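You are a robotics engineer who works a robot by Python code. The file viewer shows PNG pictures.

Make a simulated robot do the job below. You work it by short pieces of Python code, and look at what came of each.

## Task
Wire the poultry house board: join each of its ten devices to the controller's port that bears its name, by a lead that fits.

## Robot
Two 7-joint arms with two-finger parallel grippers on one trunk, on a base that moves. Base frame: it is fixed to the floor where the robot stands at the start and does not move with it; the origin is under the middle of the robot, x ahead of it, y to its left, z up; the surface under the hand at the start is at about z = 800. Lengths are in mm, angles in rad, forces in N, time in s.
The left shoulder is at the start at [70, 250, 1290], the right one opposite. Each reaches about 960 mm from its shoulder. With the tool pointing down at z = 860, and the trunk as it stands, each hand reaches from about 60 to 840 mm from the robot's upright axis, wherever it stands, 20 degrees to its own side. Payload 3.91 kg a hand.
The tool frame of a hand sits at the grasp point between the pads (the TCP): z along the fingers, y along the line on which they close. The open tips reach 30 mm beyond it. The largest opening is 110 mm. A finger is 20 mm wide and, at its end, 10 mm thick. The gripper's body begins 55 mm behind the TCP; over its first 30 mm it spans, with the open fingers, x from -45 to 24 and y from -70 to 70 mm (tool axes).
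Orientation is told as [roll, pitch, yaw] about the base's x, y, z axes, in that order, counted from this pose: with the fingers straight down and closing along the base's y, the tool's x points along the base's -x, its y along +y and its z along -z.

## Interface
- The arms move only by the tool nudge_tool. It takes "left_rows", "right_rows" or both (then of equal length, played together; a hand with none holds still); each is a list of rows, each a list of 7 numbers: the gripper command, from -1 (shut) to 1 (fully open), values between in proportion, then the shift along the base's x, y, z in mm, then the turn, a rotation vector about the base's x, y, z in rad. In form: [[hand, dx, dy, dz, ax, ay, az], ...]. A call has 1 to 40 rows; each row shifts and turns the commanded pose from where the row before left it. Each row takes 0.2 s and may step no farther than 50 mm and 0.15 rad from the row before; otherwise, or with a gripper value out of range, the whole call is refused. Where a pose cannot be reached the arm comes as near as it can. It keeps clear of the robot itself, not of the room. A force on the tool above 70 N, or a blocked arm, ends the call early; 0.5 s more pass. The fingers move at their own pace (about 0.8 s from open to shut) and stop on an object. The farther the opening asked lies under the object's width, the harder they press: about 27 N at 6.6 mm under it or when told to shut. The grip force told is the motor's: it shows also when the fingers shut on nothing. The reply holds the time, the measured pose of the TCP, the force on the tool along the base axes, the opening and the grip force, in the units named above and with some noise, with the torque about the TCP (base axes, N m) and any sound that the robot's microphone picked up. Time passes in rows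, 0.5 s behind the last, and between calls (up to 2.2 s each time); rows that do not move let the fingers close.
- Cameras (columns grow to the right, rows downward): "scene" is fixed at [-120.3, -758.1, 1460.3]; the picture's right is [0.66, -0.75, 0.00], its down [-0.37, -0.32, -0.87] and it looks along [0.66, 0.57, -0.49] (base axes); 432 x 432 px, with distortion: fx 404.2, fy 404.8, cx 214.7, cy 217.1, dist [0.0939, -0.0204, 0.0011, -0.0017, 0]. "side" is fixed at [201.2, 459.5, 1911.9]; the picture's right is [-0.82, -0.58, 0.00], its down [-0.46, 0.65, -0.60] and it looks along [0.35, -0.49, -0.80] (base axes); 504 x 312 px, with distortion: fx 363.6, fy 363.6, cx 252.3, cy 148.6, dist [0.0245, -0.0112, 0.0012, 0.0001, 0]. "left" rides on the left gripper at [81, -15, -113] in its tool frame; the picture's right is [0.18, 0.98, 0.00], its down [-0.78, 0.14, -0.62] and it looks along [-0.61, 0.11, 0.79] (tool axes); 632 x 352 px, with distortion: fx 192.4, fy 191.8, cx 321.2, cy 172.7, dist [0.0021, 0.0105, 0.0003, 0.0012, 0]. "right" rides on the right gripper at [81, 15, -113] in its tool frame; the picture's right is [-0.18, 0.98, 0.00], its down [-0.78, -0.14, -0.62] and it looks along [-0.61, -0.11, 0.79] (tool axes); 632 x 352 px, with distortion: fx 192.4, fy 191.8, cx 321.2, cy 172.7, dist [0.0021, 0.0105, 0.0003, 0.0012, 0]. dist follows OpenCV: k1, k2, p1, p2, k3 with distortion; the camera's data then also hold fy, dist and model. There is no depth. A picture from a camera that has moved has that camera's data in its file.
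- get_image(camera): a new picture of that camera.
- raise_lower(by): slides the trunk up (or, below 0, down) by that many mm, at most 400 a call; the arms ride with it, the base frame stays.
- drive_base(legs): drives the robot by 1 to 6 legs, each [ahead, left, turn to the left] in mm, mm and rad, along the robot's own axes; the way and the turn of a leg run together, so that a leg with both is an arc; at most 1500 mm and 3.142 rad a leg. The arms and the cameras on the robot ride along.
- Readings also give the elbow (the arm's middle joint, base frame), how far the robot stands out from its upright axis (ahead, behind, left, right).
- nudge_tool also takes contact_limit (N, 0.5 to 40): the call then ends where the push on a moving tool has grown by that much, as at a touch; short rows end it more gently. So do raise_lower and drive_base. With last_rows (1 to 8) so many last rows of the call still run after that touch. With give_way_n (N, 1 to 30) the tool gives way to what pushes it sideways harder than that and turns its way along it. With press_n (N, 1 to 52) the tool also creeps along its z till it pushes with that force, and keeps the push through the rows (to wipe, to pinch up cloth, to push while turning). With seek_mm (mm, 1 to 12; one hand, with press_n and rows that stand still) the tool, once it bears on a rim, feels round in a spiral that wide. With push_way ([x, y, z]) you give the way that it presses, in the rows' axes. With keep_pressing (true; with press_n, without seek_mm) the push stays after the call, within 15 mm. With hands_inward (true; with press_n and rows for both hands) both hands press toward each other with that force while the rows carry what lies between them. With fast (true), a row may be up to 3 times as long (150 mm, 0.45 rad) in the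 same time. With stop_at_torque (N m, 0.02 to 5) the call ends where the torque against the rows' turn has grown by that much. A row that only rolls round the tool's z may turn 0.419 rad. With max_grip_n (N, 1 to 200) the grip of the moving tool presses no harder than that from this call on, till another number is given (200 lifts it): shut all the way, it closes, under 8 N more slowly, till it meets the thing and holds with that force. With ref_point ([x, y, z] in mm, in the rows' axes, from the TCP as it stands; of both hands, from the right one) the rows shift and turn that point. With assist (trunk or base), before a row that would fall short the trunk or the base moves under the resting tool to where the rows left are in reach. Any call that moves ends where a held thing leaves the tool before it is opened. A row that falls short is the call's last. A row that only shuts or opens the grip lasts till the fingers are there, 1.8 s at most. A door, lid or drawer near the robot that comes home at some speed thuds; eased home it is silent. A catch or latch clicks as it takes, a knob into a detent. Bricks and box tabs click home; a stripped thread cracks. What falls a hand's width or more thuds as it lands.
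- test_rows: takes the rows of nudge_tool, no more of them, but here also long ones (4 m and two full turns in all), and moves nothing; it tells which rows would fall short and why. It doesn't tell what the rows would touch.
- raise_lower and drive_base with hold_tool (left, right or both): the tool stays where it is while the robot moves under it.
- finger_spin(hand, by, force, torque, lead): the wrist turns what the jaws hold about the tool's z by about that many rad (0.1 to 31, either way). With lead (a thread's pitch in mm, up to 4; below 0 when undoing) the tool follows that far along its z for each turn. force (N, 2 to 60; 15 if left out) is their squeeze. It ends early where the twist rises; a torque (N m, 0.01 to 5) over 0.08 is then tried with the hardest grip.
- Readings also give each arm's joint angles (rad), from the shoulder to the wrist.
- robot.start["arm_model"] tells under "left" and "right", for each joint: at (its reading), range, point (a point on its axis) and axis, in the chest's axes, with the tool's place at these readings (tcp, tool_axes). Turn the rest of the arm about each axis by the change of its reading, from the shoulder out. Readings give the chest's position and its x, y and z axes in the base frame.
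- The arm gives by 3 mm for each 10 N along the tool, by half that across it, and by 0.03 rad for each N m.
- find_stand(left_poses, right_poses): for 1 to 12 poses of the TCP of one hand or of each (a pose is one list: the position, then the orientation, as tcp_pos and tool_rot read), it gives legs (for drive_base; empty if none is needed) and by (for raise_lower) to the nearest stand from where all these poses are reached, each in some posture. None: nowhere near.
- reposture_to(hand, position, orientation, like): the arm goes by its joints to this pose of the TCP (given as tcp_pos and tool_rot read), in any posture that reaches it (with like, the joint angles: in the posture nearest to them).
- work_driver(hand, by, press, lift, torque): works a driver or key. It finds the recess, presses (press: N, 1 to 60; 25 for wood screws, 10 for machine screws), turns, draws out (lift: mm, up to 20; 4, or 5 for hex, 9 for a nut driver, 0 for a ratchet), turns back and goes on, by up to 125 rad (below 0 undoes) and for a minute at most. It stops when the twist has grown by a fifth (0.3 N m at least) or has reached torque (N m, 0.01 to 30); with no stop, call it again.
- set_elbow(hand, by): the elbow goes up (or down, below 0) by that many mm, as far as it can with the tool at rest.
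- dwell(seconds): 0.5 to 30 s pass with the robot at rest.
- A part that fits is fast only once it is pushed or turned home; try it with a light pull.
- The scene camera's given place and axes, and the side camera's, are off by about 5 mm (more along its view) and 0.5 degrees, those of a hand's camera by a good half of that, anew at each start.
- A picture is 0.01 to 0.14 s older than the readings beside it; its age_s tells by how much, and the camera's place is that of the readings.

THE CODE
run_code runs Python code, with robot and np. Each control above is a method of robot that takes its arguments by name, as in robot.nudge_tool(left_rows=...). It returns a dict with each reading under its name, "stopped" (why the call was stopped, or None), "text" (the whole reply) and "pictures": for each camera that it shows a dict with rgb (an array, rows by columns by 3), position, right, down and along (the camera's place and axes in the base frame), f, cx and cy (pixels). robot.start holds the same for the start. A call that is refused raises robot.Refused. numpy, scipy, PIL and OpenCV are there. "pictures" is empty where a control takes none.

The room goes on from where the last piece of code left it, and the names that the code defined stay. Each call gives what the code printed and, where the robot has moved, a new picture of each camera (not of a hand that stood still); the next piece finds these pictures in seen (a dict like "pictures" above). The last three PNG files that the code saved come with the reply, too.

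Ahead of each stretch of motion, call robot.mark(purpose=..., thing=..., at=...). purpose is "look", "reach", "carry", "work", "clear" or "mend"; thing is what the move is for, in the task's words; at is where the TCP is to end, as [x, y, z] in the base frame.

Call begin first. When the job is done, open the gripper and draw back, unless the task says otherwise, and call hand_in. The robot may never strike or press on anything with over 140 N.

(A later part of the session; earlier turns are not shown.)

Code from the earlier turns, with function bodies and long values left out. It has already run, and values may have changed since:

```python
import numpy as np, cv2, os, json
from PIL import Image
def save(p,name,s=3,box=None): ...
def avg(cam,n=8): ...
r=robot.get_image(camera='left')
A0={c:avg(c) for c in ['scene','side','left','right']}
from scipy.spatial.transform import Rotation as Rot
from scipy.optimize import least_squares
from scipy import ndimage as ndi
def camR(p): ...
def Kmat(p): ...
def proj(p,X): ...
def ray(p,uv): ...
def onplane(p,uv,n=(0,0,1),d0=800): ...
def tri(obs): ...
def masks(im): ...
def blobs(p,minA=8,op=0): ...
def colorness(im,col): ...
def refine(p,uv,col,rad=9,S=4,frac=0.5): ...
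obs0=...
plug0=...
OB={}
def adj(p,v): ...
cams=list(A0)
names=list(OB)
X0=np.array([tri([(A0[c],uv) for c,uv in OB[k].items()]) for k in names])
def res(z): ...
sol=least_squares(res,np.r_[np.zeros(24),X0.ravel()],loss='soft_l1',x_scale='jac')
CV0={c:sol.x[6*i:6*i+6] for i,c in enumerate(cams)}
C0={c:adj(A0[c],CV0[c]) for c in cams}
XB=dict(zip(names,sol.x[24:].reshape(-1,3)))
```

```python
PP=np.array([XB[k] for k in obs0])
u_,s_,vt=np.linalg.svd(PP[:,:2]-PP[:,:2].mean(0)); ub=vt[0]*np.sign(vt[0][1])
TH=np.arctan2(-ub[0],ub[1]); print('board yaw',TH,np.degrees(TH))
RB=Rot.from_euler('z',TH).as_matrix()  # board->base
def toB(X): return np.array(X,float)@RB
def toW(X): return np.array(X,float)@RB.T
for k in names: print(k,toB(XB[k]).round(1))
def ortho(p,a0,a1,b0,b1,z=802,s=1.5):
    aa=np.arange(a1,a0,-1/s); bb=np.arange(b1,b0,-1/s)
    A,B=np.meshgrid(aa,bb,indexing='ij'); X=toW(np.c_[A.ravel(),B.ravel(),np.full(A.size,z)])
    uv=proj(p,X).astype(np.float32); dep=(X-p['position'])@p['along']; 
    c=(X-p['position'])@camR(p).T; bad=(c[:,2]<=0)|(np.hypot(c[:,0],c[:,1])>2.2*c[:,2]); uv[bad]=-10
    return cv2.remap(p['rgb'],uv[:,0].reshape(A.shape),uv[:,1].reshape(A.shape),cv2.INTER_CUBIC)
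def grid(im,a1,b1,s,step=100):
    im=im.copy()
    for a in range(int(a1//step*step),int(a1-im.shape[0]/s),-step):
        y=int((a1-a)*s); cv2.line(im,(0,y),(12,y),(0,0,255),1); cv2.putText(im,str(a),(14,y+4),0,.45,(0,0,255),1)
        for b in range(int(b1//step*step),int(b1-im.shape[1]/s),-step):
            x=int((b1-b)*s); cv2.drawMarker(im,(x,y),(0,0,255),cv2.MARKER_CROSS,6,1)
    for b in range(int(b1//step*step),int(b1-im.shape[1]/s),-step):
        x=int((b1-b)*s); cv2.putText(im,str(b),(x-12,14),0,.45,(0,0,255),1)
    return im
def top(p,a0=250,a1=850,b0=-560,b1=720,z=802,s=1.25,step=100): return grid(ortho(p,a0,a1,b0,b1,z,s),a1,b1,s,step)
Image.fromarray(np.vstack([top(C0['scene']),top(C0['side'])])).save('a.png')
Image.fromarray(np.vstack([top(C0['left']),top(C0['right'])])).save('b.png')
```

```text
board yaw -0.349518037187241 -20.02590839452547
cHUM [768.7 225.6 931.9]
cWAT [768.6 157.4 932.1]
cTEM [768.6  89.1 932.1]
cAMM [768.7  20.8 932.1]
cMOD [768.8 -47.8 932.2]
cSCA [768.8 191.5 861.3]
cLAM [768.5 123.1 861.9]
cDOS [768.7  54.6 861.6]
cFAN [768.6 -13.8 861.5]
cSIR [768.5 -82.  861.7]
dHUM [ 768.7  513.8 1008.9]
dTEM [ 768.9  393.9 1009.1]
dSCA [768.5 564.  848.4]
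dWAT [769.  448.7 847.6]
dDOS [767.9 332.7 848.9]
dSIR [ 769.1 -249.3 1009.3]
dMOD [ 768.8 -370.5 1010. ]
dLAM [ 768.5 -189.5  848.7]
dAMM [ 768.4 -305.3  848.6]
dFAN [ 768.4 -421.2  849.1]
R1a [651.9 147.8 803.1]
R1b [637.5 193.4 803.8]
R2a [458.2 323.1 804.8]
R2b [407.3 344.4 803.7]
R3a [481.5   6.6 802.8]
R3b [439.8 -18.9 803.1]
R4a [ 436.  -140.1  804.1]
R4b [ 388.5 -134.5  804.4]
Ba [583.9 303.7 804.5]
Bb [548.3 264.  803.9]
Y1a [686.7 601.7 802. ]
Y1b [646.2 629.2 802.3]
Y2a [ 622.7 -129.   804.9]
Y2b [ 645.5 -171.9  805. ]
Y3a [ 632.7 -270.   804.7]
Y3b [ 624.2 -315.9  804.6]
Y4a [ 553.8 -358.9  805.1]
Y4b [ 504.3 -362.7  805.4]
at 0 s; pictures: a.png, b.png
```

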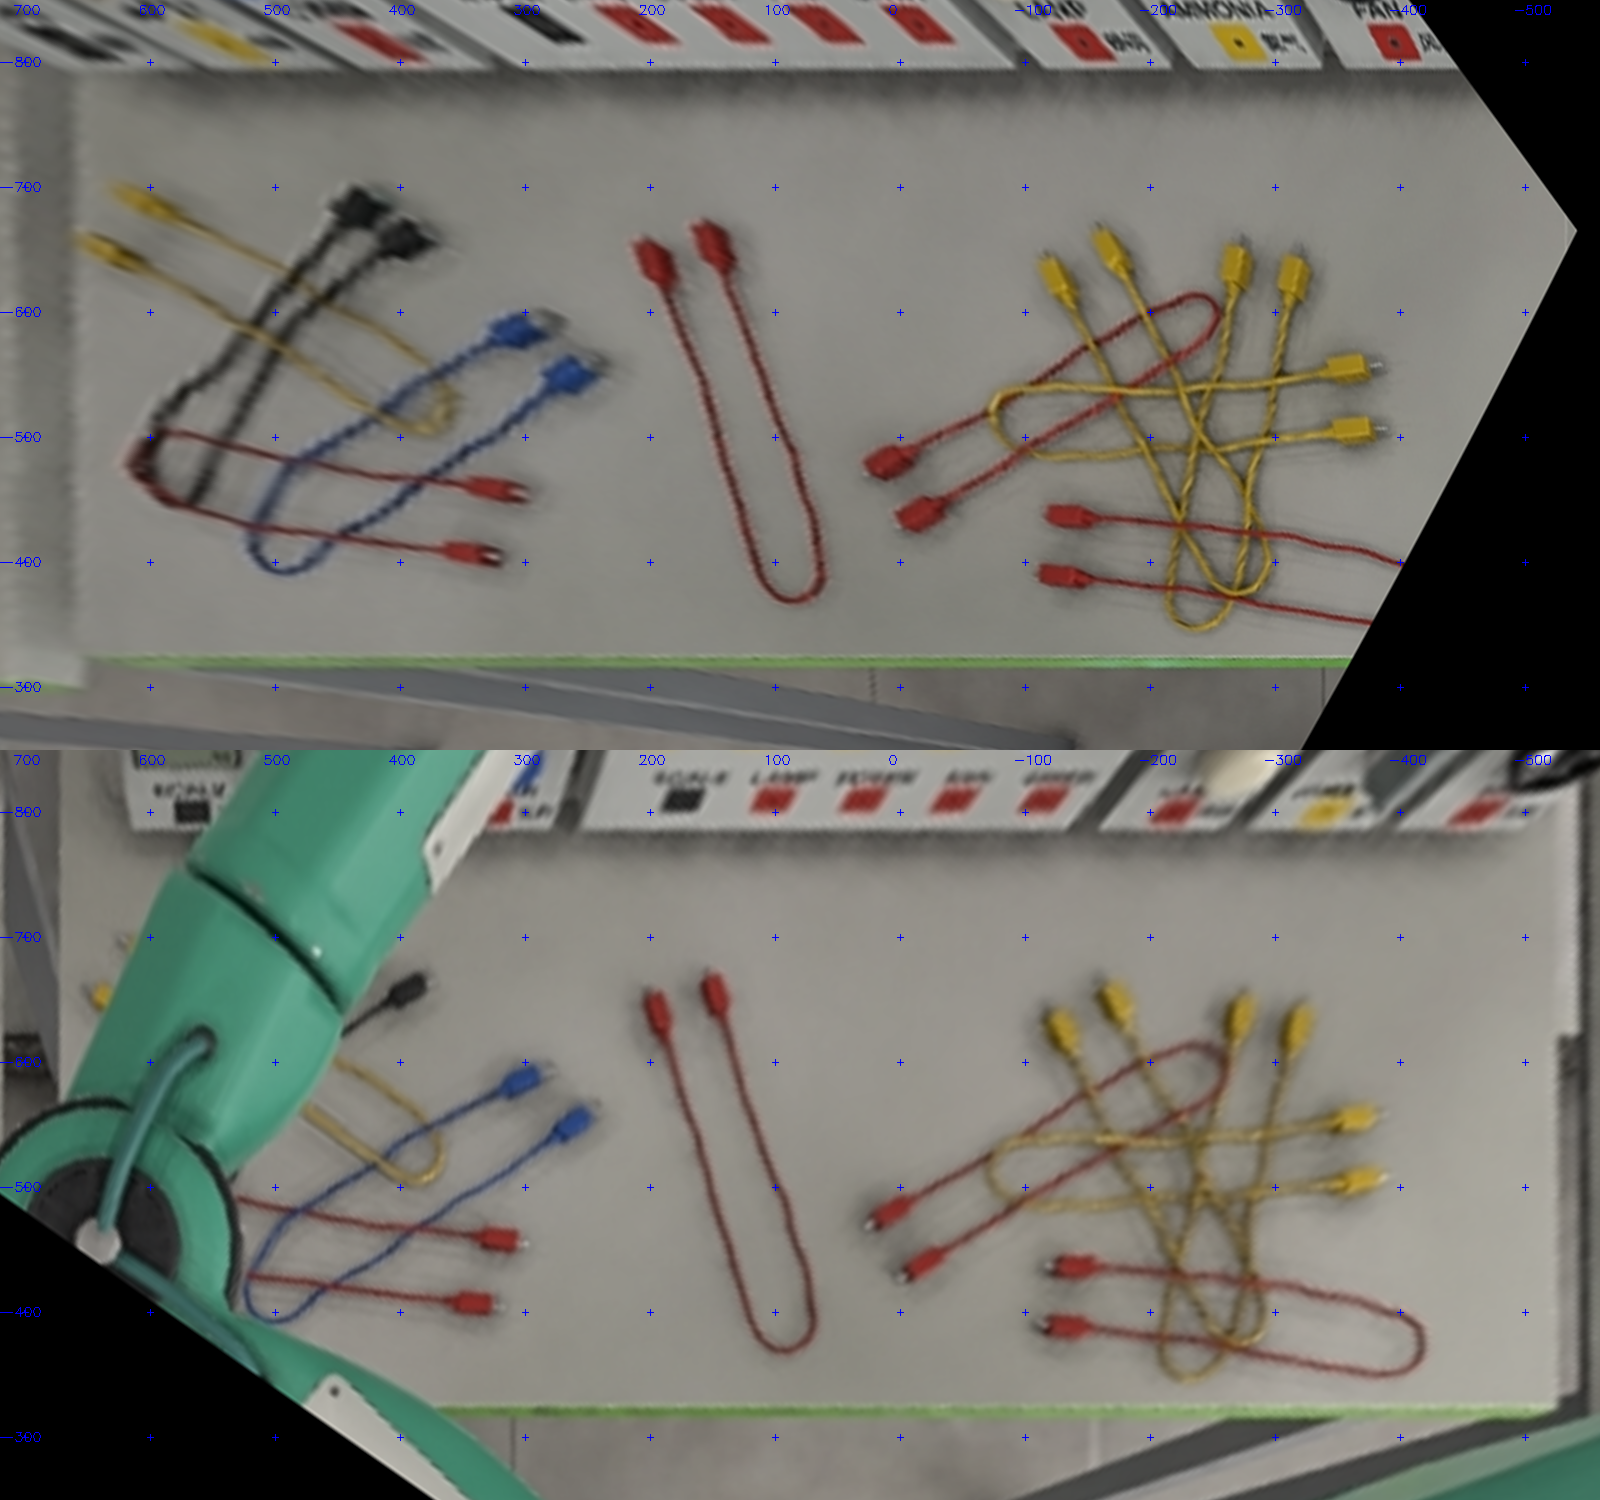

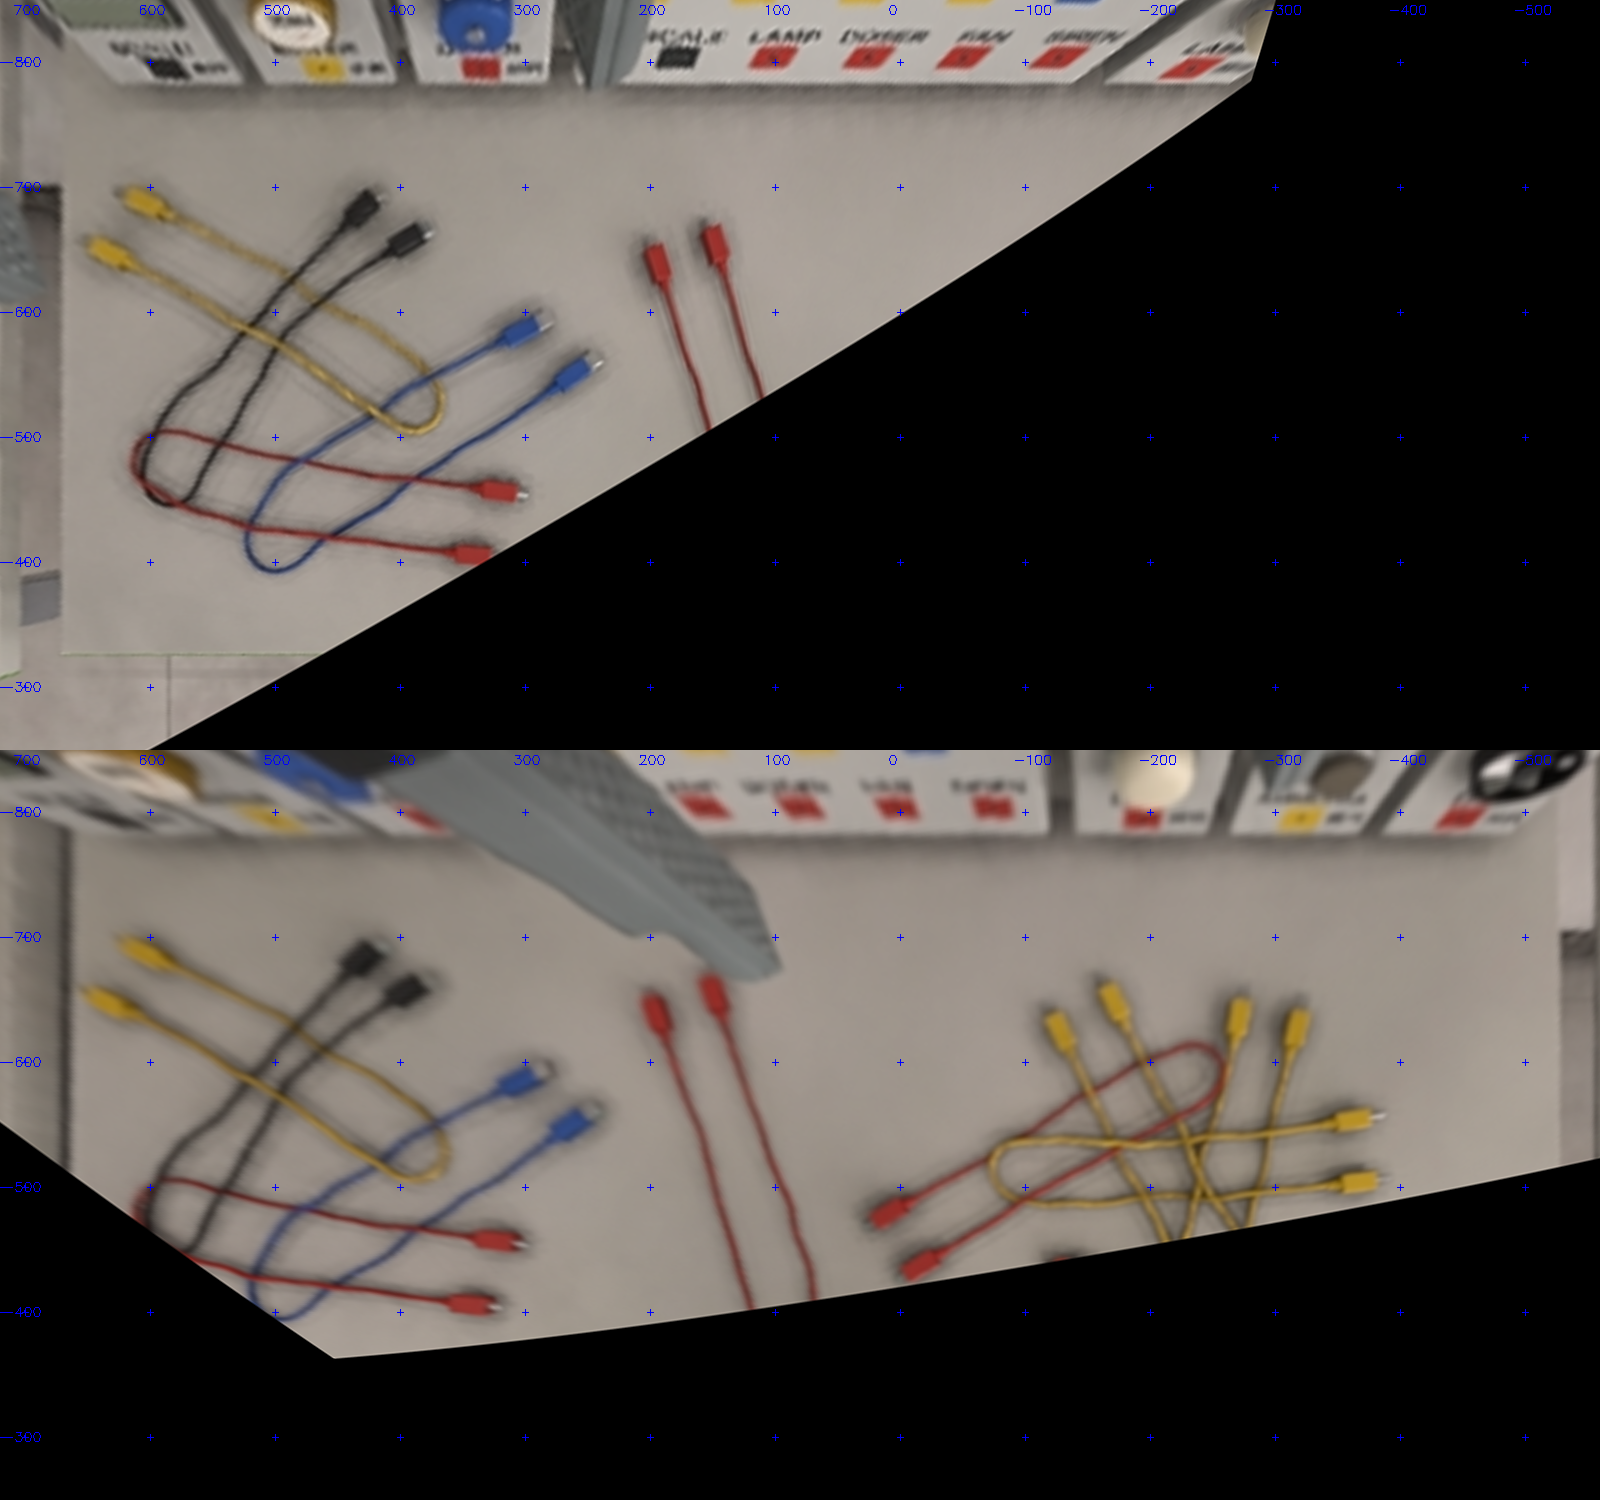

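```python
A1={c:avg(c,24) for c in ['scene','right','left']}
save(A1['scene'],'a.png',9,(165,270,335,400))
save(A1['right'],'b.png',8,(200,0,400,110))
save(A1['left'],'c.png',10,(265,0,425,160))
```

```text
at 0 s; pictures: a.png, b.png, c.png
```

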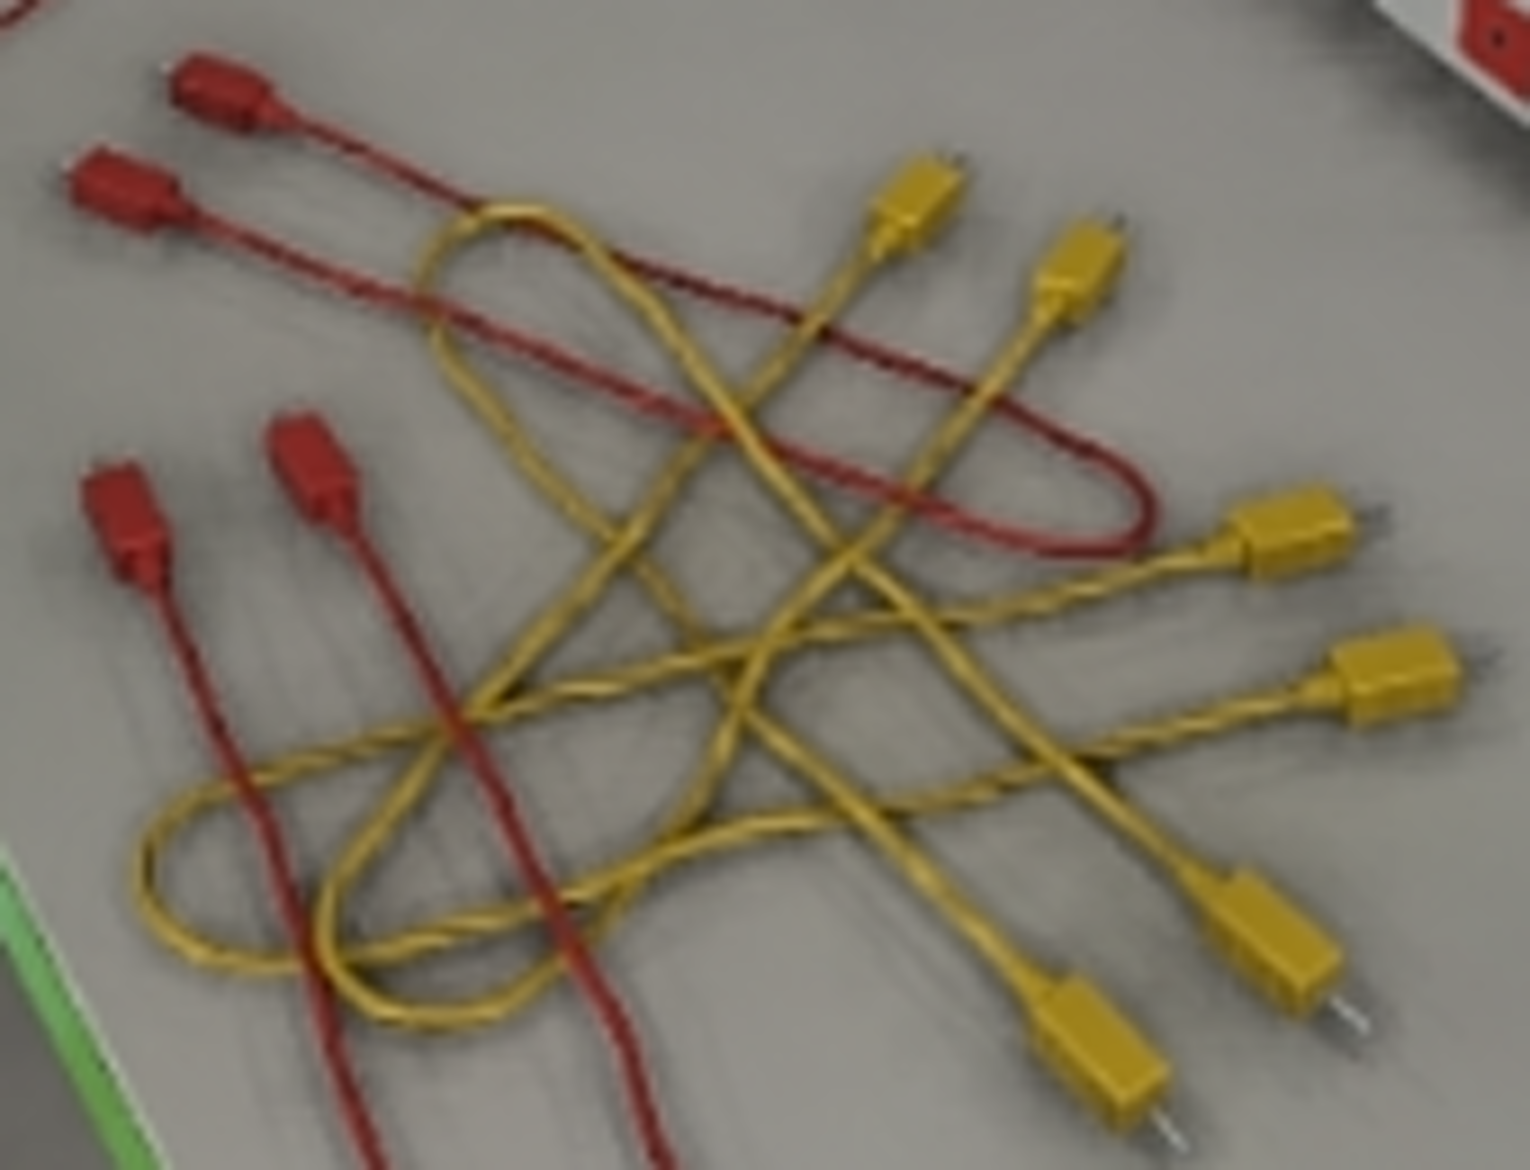

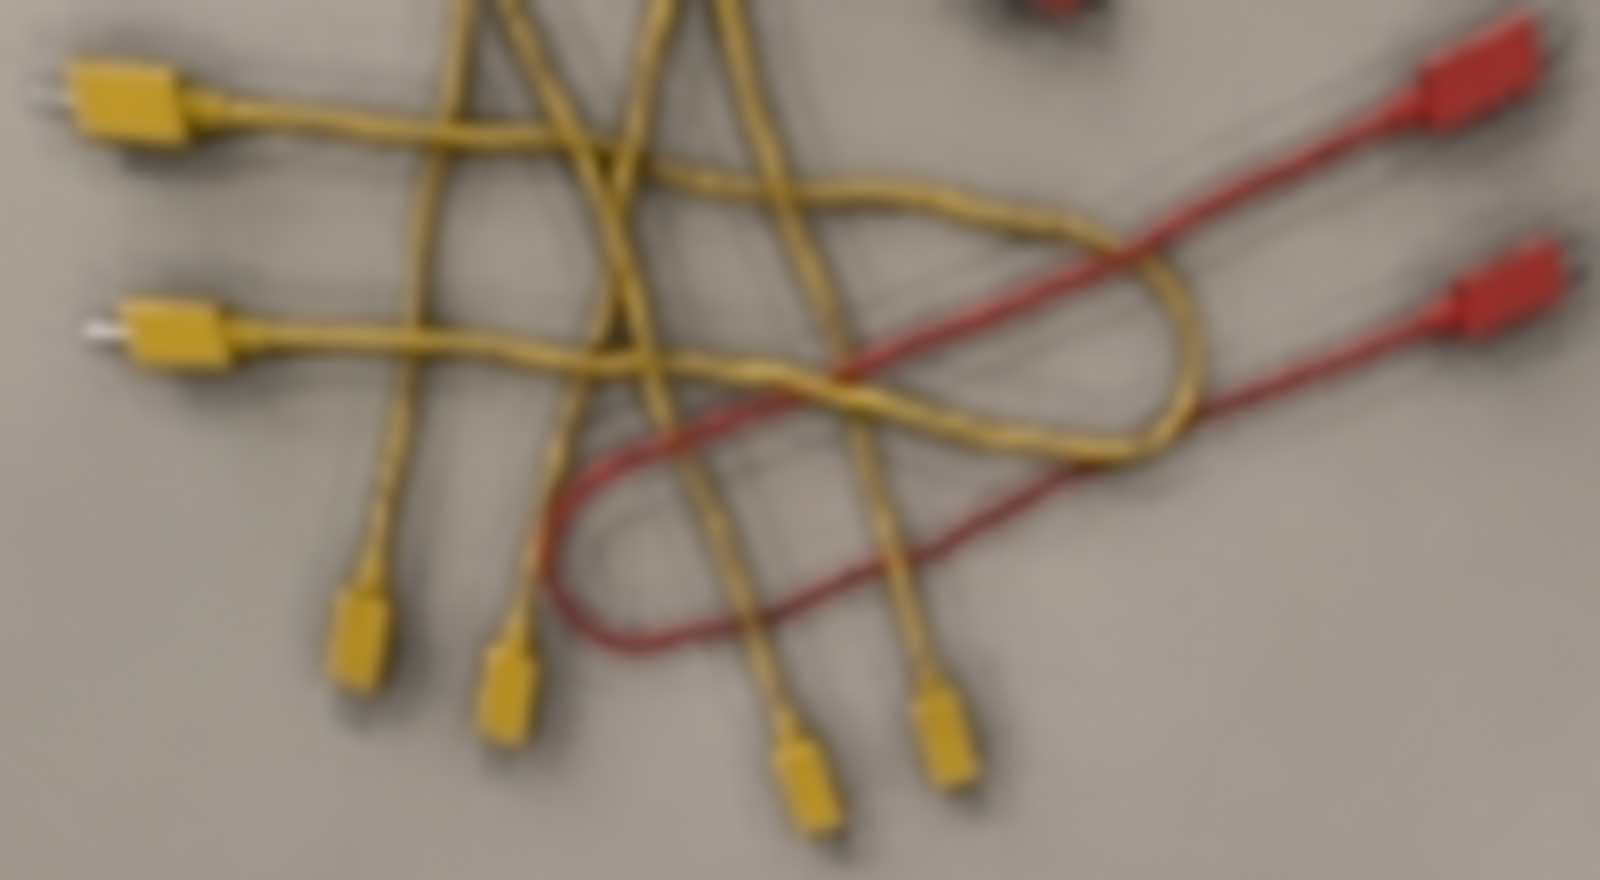

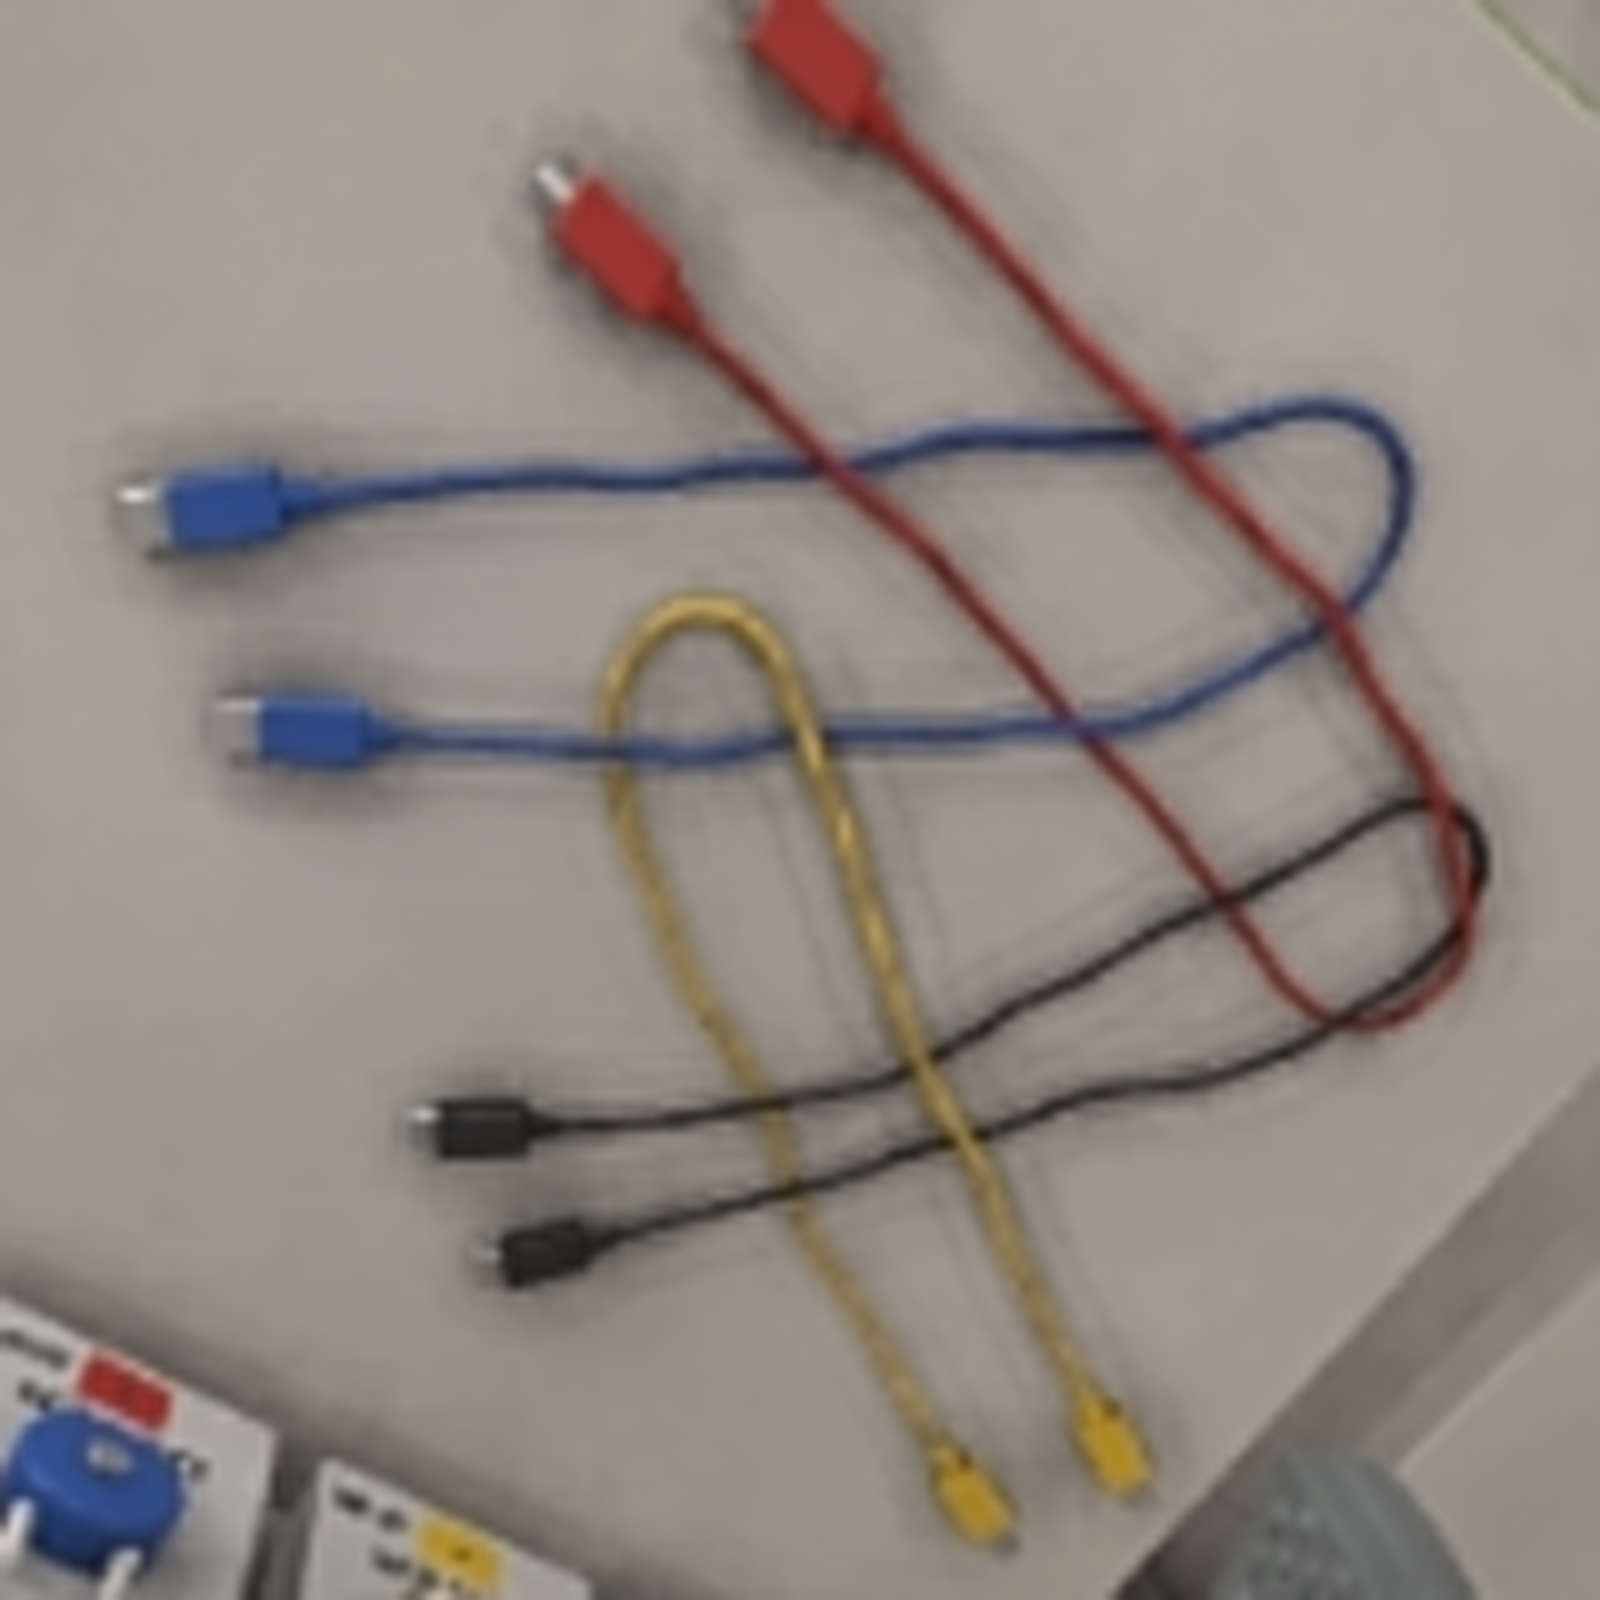

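```python
AM=robot.start['arm_model']
R_DOWN=np.diag([-1.,1,-1])
def rpy2R(r): return Rot.from_euler('xyz',r).as_matrix()@R_DOWN
def R2rpy(R): return Rot.from_matrix(R@R_DOWN.T).as_euler('xyz')
class Arm:
    def __init__(s,h):
        m=AM[h]; s.h=h; s.q0=np.array(m['at']); s.lim=np.array(m['range']); s.p=np.array(m['point'],float)
        s.ax=np.array(m['axis'],float); s.ax/=np.linalg.norm(s.ax,axis=1,keepdims=True)
        s.tcp=np.array(m['tcp'],float); u,_,vt=np.linalg.svd(np.array(m['tool_axes'],float).T); s.R0=u@vt
    def fk(s,q):
        R=np.eye(3);t=np.zeros(3);P=[];A=[]
        for i in range(7):
            P.append(R@s.p[i]+t);A.append(R@s.ax[i])
            k=s.ax[i];th=q[i]-s.q0[i];K=np.array([[0,-k[2],k[1]],[k[2],0,-k[0]],[-k[1],k[0],0]])
            Ri=np.eye(3)+np.sin(th)*K+(1-np.cos(th))*K@K
            t=t+R@(s.p[i]-Ri@s.p[i]);R=R@Ri
        return R@s.tcp+t,R@s.R0,np.array(P),np.array(A)
    def ik(s,x,R,q,it=60,center=0.05):
        q=q.copy(); mid=s.lim.mean(1); half=(s.lim[:,1]-s.lim[:,0])/2
        for k in range(it):
            xx,RR,P,A=s.fk(q)
            e=np.r_[(x-xx)/300,Rot.from_matrix(R@RR.T).as_rotvec()]
            J=np.vstack([np.cross(A,xx-P).T/300,A.T])
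            Jp=J.T@np.linalg.inv(J@J.T+1e-4*np.eye(6))
            z=(q-mid)/half
            dq=Jp@e+(np.eye(7)-Jp@J)@(-center*8*z**5/half)*(k<it-6)
            m=np.abs(dq).max(); dq*=min(1,0.3/max(m,1e-9))
            q=np.clip(q+dq,s.lim[:,0],s.lim[:,1])
        xx,RR,P,A=s.fk(q)
        err=np.linalg.norm(x-xx)+300*np.linalg.norm(Rot.from_matrix(R@RR.T).as_rotvec())
        return q,err,np.min(np.minimum(q-s.lim[:,0],s.lim[:,1]-q)),P
ARM={h:Arm(h) for h in('left','right')}
for h in ARM:
    x,R,P,A=ARM[h].fk(np.array(robot.start[h+'_joint angles']))
    print(h,np.array(robot.start['chest position'])+np.array(robot.start['chest axes']).T@x,robot.start[h+'_tcp_pos'])
    x,R,P,A=ARM[h].fk(np.zeros(7)); print(x,R,P,A,sep='\n')
def toolR(yaw,phi,top=True):
    # plug points along yaw (about z); fingers lean phi from vertical toward the plug's tip
    z=np.array([np.sin(phi),0,-np.cos(phi)]); x=np.array([np.cos(phi),0,np.sin(phi)])*(1 if top else -1)
    return Rot.from_euler('z',yaw).as_matrix()@np.c_[x,np.cross(z,x),z]
```

```text
left [ 610.434  147.972 1266.508] [615.1, 147.3, 1265.2]
[  68.654  250.272 -959.352]
[[-1.     0.     0.004]
 [ 0.     1.    -0.001]
 [-0.004 -0.001 -1.   ]]
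[[  65.2    175.1      0.5  ]
 [  65.147  250.7      0.466]
 [  65.622  250.632 -119.515]
 [  86.606  250.478 -399.416]
 [  67.035  250.456 -517.858]
 [  68.009  250.314 -769.449]
 [  68.135  250.285 -824.35 ]]
[[ 0.    -1.     0.001]
 [ 1.    -0.     0.004]
 [-0.004  0.001  1.   ]
 [-0.    -1.     0.001]
 [-0.004  0.001  1.   ]
 [-0.    -1.     0.001]
 [-0.004  0.001  1.   ]]
right [ 481.147 -313.049 1223.974] [484.8, -312.9, 1221.6]
[  68.767 -249.954 -959.181]
[[-1.     0.     0.004]
 [ 0.     1.    -0.001]
 [-0.004 -0.001 -1.   ]]
[[  65.2   -173.7      0.7  ]
 [  65.221 -249.3      0.705]
 [  65.619 -249.339 -119.234]
 [  86.741 -249.608 -399.165]
 [  67.112 -249.658 -517.634]
 [  68.122 -249.873 -769.179]
 [  68.294 -249.893 -824.18 ]]
[[ 0.    -1.     0.001]
 [-1.     0.    -0.004]
 [ 0.004 -0.001 -1.   ]
 [ 0.    -1.     0.001]
 [ 0.004 -0.001 -1.   ]
 [-0.    -1.     0.001]
 [ 0.004 -0.001 -1.   ]]
at 0 s; pictures: none, as the robot has not moved
```

```python
import time
SOCK={k:toB(XB[k]) for k in obs0}
for k in SOCK: SOCK[k][0]=768.6
PL={'R1a':(652,148,14),'R1b':(637,193,14),'R2a':(458,323,-96),'R2b':(407,344,-95),'R3a':(481,7,117),'R3b':(440,-19,120),'R4a':(436,-140,88),'R4b':(388,-134,86),
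'Ba':(584,304,-62),'Bb':(548,264,-56),'Ka':(683,432,-45),'Kb':(657,395,-62),'Y1a':(687,602,65),'Y1b':(646,629,65),'Y2a':(623,-129,25),'Y2b':(645,-172,25),'Y3a':(633,-270,-8),'Y3b':(624,-316,-12),'Y4a':(554,-359,-85),'Y4b':(504,-363,-88)}
def targets(phi,top=True):
    T={}
    for k,(a,b,y) in PL.items():
        R=toolR(np.radians(y),phi,top); T[k]=(np.array([a,b,806.])-R[:,2]*28,R)
    for k,x in SOCK.items():
        R=toolR(0,phi,top); T[k]=(x+[-14,0,3]-R[:,2]*28,R)
    return T
def chestpose(st,x,R):
    Rz=Rot.from_euler('z',st[2]).as_matrix(); return Rz.T@(x-np.array([st[0],st[1],st[3]]))-[8,0,0],Rz.T@R
seedL=np.array(robot.start['left_joint angles']);seedL[6]+=np.pi
seedR=np.array(robot.start['right_joint angles']);seedR[6]+=np.pi
SEED={'left':seedL,'right':seedR}
def survey(st,phi,top=True):
    for k,(x,R) in targets(phi,top).items():
        s=k.ljust(5)
        for h in ARM:
            xc,Rc=chestpose(st,x,R); w=xc-Rc[:,2]*190; d=np.linalg.norm(w-ARM[h].p[1])
            if d>765: s+=' | '+'far'.ljust(62); continue
            q,err,mg,P=ARM[h].ik(xc,Rc,SEED[h],it=40)
            s+=' | '+('d%3d e%3d m%.2f %s'%(d,err,mg,np.round(q,1))).ljust(62)
        print(s)
t=time.time(); survey((0,71,0,1230),np.radians(50)); print(time.time()-t)
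```

```text
R1a   | d548 e  0 m0.10 [ 1.3  0.3 -2.1  1.7 -2.8  1.4  2.1]           | d580 e600 m0.00 [-1.2  2.6  0.8  2.  -2.9  1.2  2.3]          
R1b   | d520 e  0 m0.03 [ 1.3  0.4 -2.   1.8 -2.8  1.4  2.1]           | d593 e669 m0.00 [-1.2  2.6  0.8  2.  -2.8  1.3  2.4]          
R2a   | d520 e  0 m0.75 [ 0.8  1.2 -1.3  1.8 -1.   0.9 -1.6]           | far                                                           
R2b   | d487 e  0 m0.64 [ 0.7  1.3 -1.4  1.9 -1.   0.8 -1.6]           | far                                                           
R3a   | d727 e 69 m0.00 [ 1.3 -0.4 -2.2  0.8 -1.3  1.9  3. ]           | d562 e280 m0.00 [-1.2  2.6  0.6  1.7  0.1  0.6 -2.3]          
R3b   | d720 e128 m0.00 [ 1.4 -0.4 -2.4  0.9 -1.   1.8  3. ]           | d532 e242 m0.00 [-1.2  2.6  0.5  1.8  0.1  0.6 -2.4]          
R4a   | far                                                            | d474 e173 m0.00 [-1.2  2.3  0.4  2.   0.4  0.4 -2.6]          
R4b   | d748 e220 m0.00 [ 1.1 -0.4 -2.   0.8 -1.9  2.   3. ]           | d433 e199 m0.00 [-1.2  2.1  0.4  2.1  0.3  0.2 -2.6]          
Ba    | d533 e  0 m0.80 [ 0.9  1.1 -1.4  1.7 -1.3  0.4 -0.9]           | far                                                           
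Bb    | d482 e  0 m0.62 [ 0.9  1.1 -1.5  1.9 -1.9  0.3 -0.2]           | d750 e794 m0.00 [-1.2  2.6  1.1  1.8 -1.8  1.7  3. ]          
Ka    | d612 e  0 m1.10 [ 0.9  1.  -1.3  1.4 -1.1  0.5 -1. ]           | far                                                           
Kb    | d620 e  0 m1.14 [ 0.8  1.  -1.3  1.4 -1.   0.7 -1.3]           | far                                                           
Y1a   | d626 e  0 m0.29 [ 1.3  0.8 -1.9  1.3 -2.6  1.3  2.1]           | far                                                           
Y1b   | d597 e  0 m0.23 [ 1.2  1.  -1.8  1.5 -2.6  1.3  2.1]           | far                                                           
Y2a   | d715 e 35 m0.00 [ 1.2 -0.4 -1.9  0.9 -2.6  1.5  2. ]           | d490 e328 m0.00 [-1.2  2.3  0.8  2.  -2.9  0.6  2. ]          
Y2b   | d758 e193 m0.00 [ 1.1 -0.4 -1.9  0.6 -2.6  1.4  1.9]           | d511 e378 m0.00 [-1.2  2.2  0.9  2.  -2.9  0.5  1.8]          
Y3a   | d748 e179 m0.00 [ 1.1 -0.4 -1.9  0.7 -2.7  1.1  1.6]           | d491 e187 m0.00 [-1.2  2.5  0.3  1.9 -2.9  0.9  2.6]          
Y3b   | far                                                            | d491 e179 m0.00 [-1.2  2.4  0.3  1.9 -2.9  0.9  2.6]          
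Y4a   | d750 e 83 m0.00 [ 1.  -0.4 -1.5  0.6 -1.5  0.6 -0.7]           | d546 e217 m0.00 [-1.2  2.6  0.4  1.7 -1.9  1.3  2.9]          
Y4b   | d727 e 19 m0.00 [ 1.  -0.4 -1.6  0.8 -1.7  0.5 -0.5]           | d511 e189 m0.00 [-1.2  2.6  0.4  1.8 -1.9  1.3  3. ]          
cHUM  | d545 e  0 m0.21 [ 1.4  0.6 -1.7  1.7 -2.7  1.1  1.4]           | d672 e661 m0.00 [-1.2  2.6  1.   1.7 -2.4  1.3  2.2]          
cWAT  | d561 e  0 m0.24 [ 1.4  0.5 -1.8  1.6 -2.6  1.1  1.6]           | d633 e554 m0.00 [-1.2  2.6  1.   1.7 -2.5  1.2  2.1]          
cTEM  | d585 e  0 m0.29 [ 1.5  0.3 -1.9  1.5 -2.6  1.1  1.6]           | d600 e449 m0.00 [-1.2  2.6  0.9  1.7 -2.5  1.1  2.1]          
cAMM  | d615 e  0 m0.34 [ 1.5  0.1 -1.9  1.4 -2.5  1.1  1.7]           | d573 e347 m0.00 [-1.2  2.6  0.9  1.7 -2.5  1.   2. ]          
cMOD  | d652 e  0 m0.35 [ 1.5 -0.  -1.9  1.2 -2.5  1.1  1.7]           | d552 e249 m0.00 [-1.2  2.6  0.8  1.7 -2.6  0.9  2. ]          
cSCA  | d576 e  0 m0.10 [ 1.3  0.5 -1.8  1.6 -2.8  1.   1.6]           | d672 e676 m0.00 [-1.2  2.6  0.9  1.7 -2.6  1.2  2.3]          
cLAM  | d595 e  0 m0.15 [ 1.4  0.3 -1.9  1.5 -2.7  1.1  1.7]           | d637 e575 m0.00 [-1.2  2.6  0.9  1.7 -2.6  1.1  2.2]          
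cDOS  | d622 e  0 m0.21 [ 1.4  0.2 -1.9  1.4 -2.7  1.1  1.7]           | d608 e479 m0.00 [-1.2  2.6  0.8  1.7 -2.6  1.   2.2]          
cFAN  | d654 e  0 m0.27 [ 1.4  0.  -1.9  1.2 -2.6  1.1  1.7]           | d585 e388 m0.00 [-1.2  2.6  0.7  1.7 -2.7  0.9  2.2]          
cSIR  | d691 e  0 m0.23 [ 1.4 -0.2 -1.9  1.  -2.6  1.1  1.7]           | d569 e304 m0.00 [-1.2  2.6  0.7  1.7 -2.7  0.8  2.2]          
dHUM  | d554 e  0 m0.61 [ 1.3  1.1 -1.4  1.6 -2.3  0.8  0.8]           | far                                                           
dTEM  | d525 e  0 m0.43 [ 1.4  1.  -1.5  1.7 -2.4  0.9  1.1]           | far                                                           
dSCA  | d616 e  0 m0.47 [ 1.   1.1 -1.3  1.4 -2.4  0.5  0.8]           | far                                                           
dWAT  | d581 e  0 m0.19 [ 1.   0.9 -1.3  1.5 -2.7  0.7  1. ]           | far                                                           
dDOS  | d567 e  0 m0.07 [ 1.1  0.8 -1.5  1.6 -2.8  0.9  1.3]           | d763 e906 m0.00 [-1.2  2.6  1.   1.7 -2.5  1.4  2.4]          
dSIR  | far                                                            | d525 e  0 m0.05 [-1.1  2.4  0.7  1.7 -2.5  0.6  1.6]          
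dMOD  | far                                                            | d554 e  0 m0.13 [-1.   2.2  0.5  1.6 -2.3  0.4  1.4]          
dLAM  | d763 e139 m0.00 [ 1.2 -0.4 -1.9  0.5 -2.5  1.   1.5]           | d567 e215 m0.00 [-1.2  2.6  0.5  1.7 -2.9  0.7  2.3]          
dAMM  | far                                                            | d581 e219 m0.00 [-1.2  2.4  0.6  1.6 -2.9  0.5  2.1]          
dFAN  | far                                                            | d616 e282 m0.00 [-1.2  2.1  0.7  1.5 -2.9  0.3  1.8]          
2.6994082927703857
at 0 s; pictures: none, as the robot has not moved
```

```python
SEED={'left':np.array([1.0,0.7,-1.3,1.6,0.6,-0.9,-1.2]),'right':np.array([1.0,0.7,-1.3,1.6,0.6,-0.9,-1.2])}
survey((0,-40,0,1200),np.radians(55))
```

```text
R1a   | d498 e  0 m0.62 [ 0.9  0.7 -1.5  1.8  0.  -1.4 -1.5]           | d626 e  0 m0.37 [ 1.  -0.  -1.6  1.3  0.  -1.2 -1.7]          
R1b   | d478 e  0 m0.60 [ 0.9  0.8 -1.5  1.9 -0.  -1.3 -1.5]           | d646 e  0 m0.26 [ 1.  -0.1 -1.6  1.3  0.  -1.2 -1.7]          
R2a   | d565 e  0 m0.84 [ 1.1  1.3 -1.7  1.6 -0.6  1.1 -2. ]           | far                                                           
R2b   | d539 e  0 m0.82 [ 1.1  1.4 -1.7  1.7 -0.6  1.  -2. ]           | far                                                           
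R3a   | d665 e  0 m0.06 [ 1.4 -0.1 -2.1  1.2  1.8 -1.9  0.2]           | d574 e  0 m0.59 [ 1.3  0.5 -2.   1.6 -0.6  0.7 -1.6]          
R3b   | d654 e  0 m0.08 [ 1.4 -0.1 -2.1  1.2  1.9 -1.9  0.3]           | d542 e  0 m0.58 [ 1.3  0.5 -2.   1.7 -0.7  0.7 -1.6]          
R4a   | d692 e 67 m0.00 [ 1.3 -0.4 -2.1  1.   1.5 -2.  -0. ]           | d448 e  0 m0.35 [ 1.4  0.9 -2.2  2.  -0.5  0.2 -1.7]          
R4b   | d661 e 56 m0.00 [ 1.3 -0.4 -2.1  1.2  1.6 -2.   0.1]           | d405 e  0 m0.25 [ 1.4  0.9 -2.3  2.1 -0.3  0.1 -1.9]          
Ba    | d563 e  0 m0.72 [ 1.2  1.2 -1.8  1.6 -0.4  0.5 -1.7]           | far                                                           
Bb    | d503 e  0 m0.60 [ 1.3  1.3 -2.   1.8 -0.3  0.2 -1.7]           | far                                                           
Ka    | d653 e  0 m0.73 [ 1.2  1.1 -1.8  1.2 -0.2  0.6 -1.7]           | far                                                           
Kb    | d662 e  0 m0.79 [ 1.2  1.1 -1.8  1.2 -0.3  0.8 -1.8]           | far                                                           
Y1a   | d644 e  0 m0.74 [ 1.   1.  -1.4  1.3  0.3 -1.3 -1.3]           | far                                                           
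Y1b   | d621 e  0 m0.76 [ 0.9  1.1 -1.4  1.4  0.3 -1.2 -1.3]           | far                                                           
Y2a   | d628 e  0 m0.24 [ 1.  -0.1 -1.6  1.3  0.1 -1.8 -1.3]           | d480 e  0 m0.61 [ 1.   0.7 -1.6  1.9  0.1 -0.8 -1.8]          
Y2b   | d671 e  0 m0.19 [ 1.  -0.2 -1.6  1.1  0.1 -1.7 -1.3]           | d492 e  0 m0.65 [ 1.   0.8 -1.6  1.9  0.1 -0.7 -1.9]          
Y3a   | d653 e  0 m0.21 [ 0.9 -0.2 -1.6  1.2 -0.  -1.3 -1.7]           | d470 e  0 m0.58 [ 0.9  0.8 -1.5  1.9 -0.  -1.2 -1.6]          
Y3b   | d673 e  0 m0.12 [ 0.9 -0.3 -1.6  1.1 -0.  -1.2 -1.7]           | d462 e  0 m0.55 [ 0.8  0.9 -1.4  2.  -0.  -1.2 -1.5]          
Y4a   | d665 e  0 m0.20 [ 1.4 -0.2 -2.2  1.2  0.1  0.1 -1.6]           | d548 e  0 m0.16 [ 1.5  0.5 -2.2  1.7  1.1 -1.9 -0.3]          
Y4b   | d639 e  0 m0.20 [ 1.5 -0.2 -2.2  1.3  0.2  0.  -1.8]           | d513 e  0 m0.17 [ 1.5  0.5 -2.3  1.8  1.2 -1.8 -0.2]          
cHUM  | d522 e  0 m0.76 [ 1.2  0.9 -1.5  1.8  0.4 -1.  -1.9]           | d733 e 29 m0.00 [ 1.3 -0.4 -1.5  0.7  0.3 -1.2 -1.7]          
cWAT  | d524 e  0 m0.76 [ 1.2  0.7 -1.5  1.7  0.4 -1.1 -1.8]           | d687 e  0 m0.19 [ 1.3 -0.2 -1.6  1.   0.3 -1.3 -1.7]          
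cTEM  | d535 e  0 m0.80 [ 1.3  0.6 -1.5  1.7  0.4 -1.2 -1.8]           | d644 e  0 m0.38 [ 1.3 -0.  -1.6  1.3  0.3 -1.3 -1.7]          
cAMM  | d555 e  0 m0.77 [ 1.3  0.4 -1.5  1.6  0.3 -1.2 -1.7]           | d607 e  0 m0.55 [ 1.3  0.1 -1.6  1.4  0.3 -1.3 -1.7]          
cMOD  | d582 e  0 m0.67 [ 1.3  0.3 -1.6  1.5  0.3 -1.3 -1.7]           | d575 e  0 m0.71 [ 1.3  0.3 -1.6  1.6  0.3 -1.3 -1.7]          
cSCA  | d545 e  0 m0.84 [ 1.1  0.8 -1.5  1.7  0.3 -0.9 -1.8]           | d727 e  0 m0.05 [ 1.2 -0.3 -1.5  0.8  0.2 -1.1 -1.7]          
cLAM  | d552 e  0 m0.86 [ 1.1  0.6 -1.5  1.6  0.2 -1.  -1.7]           | d683 e  0 m0.26 [ 1.2 -0.1 -1.5  1.1  0.2 -1.2 -1.7]          
cDOS  | d567 e  0 m0.87 [ 1.1  0.5 -1.5  1.6  0.2 -1.1 -1.7]           | d644 e  0 m0.44 [ 1.2  0.  -1.5  1.3  0.2 -1.2 -1.7]          
cFAN  | d589 e  0 m0.73 [ 1.1  0.3 -1.5  1.5  0.2 -1.2 -1.7]           | d610 e  0 m0.61 [ 1.2  0.2 -1.5  1.4  0.2 -1.2 -1.7]          
cSIR  | d618 e  0 m0.57 [ 1.2  0.2 -1.5  1.4  0.2 -1.2 -1.7]           | d583 e  0 m0.77 [ 1.1  0.4 -1.5  1.5  0.2 -1.2 -1.7]          
dHUM  | d590 e  0 m0.35 [ 1.4  1.3 -1.5  1.5  1.1 -0.5 -2.7]           | far                                                           
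dTEM  | d538 e  0 m0.74 [ 1.4  1.2 -1.5  1.7  0.8 -0.7 -2.3]           | far                                                           
dSCA  | d654 e  0 m0.50 [ 1.5  1.1 -2.1  1.2  0.9 -0.1 -2.3]           | far                                                           
dWAT  | d599 e  0 m0.96 [ 1.1  1.1 -1.6  1.5  0.5 -0.4 -2. ]           | far                                                           
dDOS  | d563 e  0 m0.91 [ 1.1  1.  -1.5  1.6  0.3 -0.7 -1.9]           | far                                                           
dSIR  | d684 e  0 m0.17 [ 1.4 -0.2 -1.6  1.1  0.5 -1.3 -1.7]           | d508 e  0 m0.71 [ 1.4  0.8 -1.5  1.8  0.5 -1.1 -1.9]          
dMOD  | far                                                            | d513 e  0 m0.72 [ 1.4  1.  -1.5  1.8  0.6 -0.9 -2.1]          
dLAM  | d680 e  0 m0.29 [ 1.1 -0.1 -1.5  1.1  0.2 -1.2 -1.7]           | d559 e  0 m0.89 [ 1.1  0.6 -1.5  1.6  0.2 -1.1 -1.7]          
dAMM  | d754 e102 m0.00 [ 1.1 -0.4 -1.5  0.6  0.2 -1.1 -1.7]           | d550 e  0 m0.86 [ 1.1  0.8 -1.5  1.7  0.3 -0.9 -1.8]          
dFAN  | far                                                            | d565 e  0 m0.91 [ 1.1  1.  -1.5  1.6  0.3 -0.6 -1.9]
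at 0 s; pictures: none, as the robot has not moved
```

```python
LAST=dict(robot.start)
LOG=[]
def upd(r):
    global LAST
    for k,v in r.items():
        if k not in('pictures','text'): LAST[k]=v
    LOG.append(r); return r
def pose(h): return toB(LAST[h+'_tcp_pos']), RB.T@rpy2R(LAST[h+'_tool_rot'])
def mark(purpose,thing,xB): robot.mark(purpose=purpose,thing=thing,at=[float(v) for v in np.round(toW(xB),1)])
PHI=np.radians(55)
mark('reach','red lead for LAMP',[600,180,930])
st=np.array(LAST['robot x, y, heading']); d=toW([0,-40,0])[:2]-st[:2]
c,s=np.cos(-TH/2),np.sin(-TH/2); leg=[c*d[0]-s*d[1],s*d[0]+c*d[1],TH]
print(leg)
r=upd(robot.drive_base(legs=[[float(v) for v in leg]])); print(r['text'])
r=upd(robot.raise_lower(by=-90)); print(r['text'])
print(pose('left'),pose('right'))
```

```text
[np.float64(-4.319191144417233), np.float64(-38.21456242952696), np.float64(-0.349518037187241)]
time_s: 1.9
left_tcp_pos: [615.9, -113.4, 1264.6]
left_tool_rot: [0.002, 0.003, -0.355]
left_force: [-0.4, 0.1, -0.5]
left_wrist_torque: [0.03, 0.01, 0.03]
left_grip_width: 109.7
left_gripper_force: 0.1
left_joint angles: [1.789, 0.564, -1.45, 1.566, -1.386, 1.805, -2.107]
left_elbow: [527.9, 241.6, 1368.0]
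right_tcp_pos: [333.8, -499.8, 1221.2]
right_tool_rot: [0.001, 0.003, -0.356]
right_force: [0.1, -1.1, 0.0]
right_wrist_torque: [-0.02, 0.01, 0.01]
right_grip_width: 110.0
right_gripper_force: 0.0
right_joint angles: [-0.485, 2.292, 0.545, 2.054, -1.026, 1.243, -2.382]
right_elbow: [-1.2, -620.3, 1521.7]
trunk travel left (down, up): [-725.0, 215.0]
robot x, y, heading: [-11.4, -33.4, -0.357]
stands out: [668.0, 290.0, 521.0, 633.0]
chest position: [-7.3, -40.2, 1288.9]
chest axes: [[0.9373, -0.3485, -0.0035], [0.3485, 0.9373, 0.0013], [0.0028, -0.0024, 1.0]]
time_s: 3.6
left_tcp_pos: [616.4, -113.0, 1175.7]
left_tool_rot: [0.002, 0.003, -0.355]
left_force: [0.7, 0.4, -1.0]
left_wrist_torque: [-0.02, 0.0, 0.0]
left_grip_width: 109.7
left_gripper_force: 0.1
left_joint angles: [1.787, 0.564, -1.45, 1.566, -1.386, 1.805, -2.107]
left_elbow: [528.1, 240.6, 1275.6]
right_tcp_pos: [334.0, -499.0, 1132.0]
right_tool_rot: [0.001, 0.003, -0.356]
right_force: [0.1, -0.6, -0.1]
right_wrist_torque: [0.03, 0.0, 0.01]
right_grip_width: 110.0
right_gripper_force: 0.1
right_joint angles: [-0.487, 2.29, 0.546, 2.054, -1.028, 1.244, -2.381]
right_elbow: [-0.6, -620.5, 1431.9]
trunk travel left (down, up): [-635.0, 305.0]
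robot x, y, heading: [-11.4, -33.3, -0.357]
stands out: [668.0, 290.0, 522.0, 633.0]
chest position: [-8.5, -39.7, 1198.9]
chest axes: [[0.9375, -0.3481, -0.0033], [0.3481, 0.9375, 0.0006], [0.0029, -0.0017, 1.0]]
(array([ 617.827,  104.915, 1175.7  ]), array([[-1.   ,  0.005, -0.003],
       [ 0.005,  1.   ,  0.002],
       [ 0.003,  0.002, -1.   ]])) (array([ 484.686, -354.453, 1132.   ]), array([[-1.   ,  0.006, -0.003],
       [ 0.006,  1.   ,  0.001],
       [ 0.003,  0.001, -1.   ]]))
at 4 s; pictures: scene, right, left, side
```

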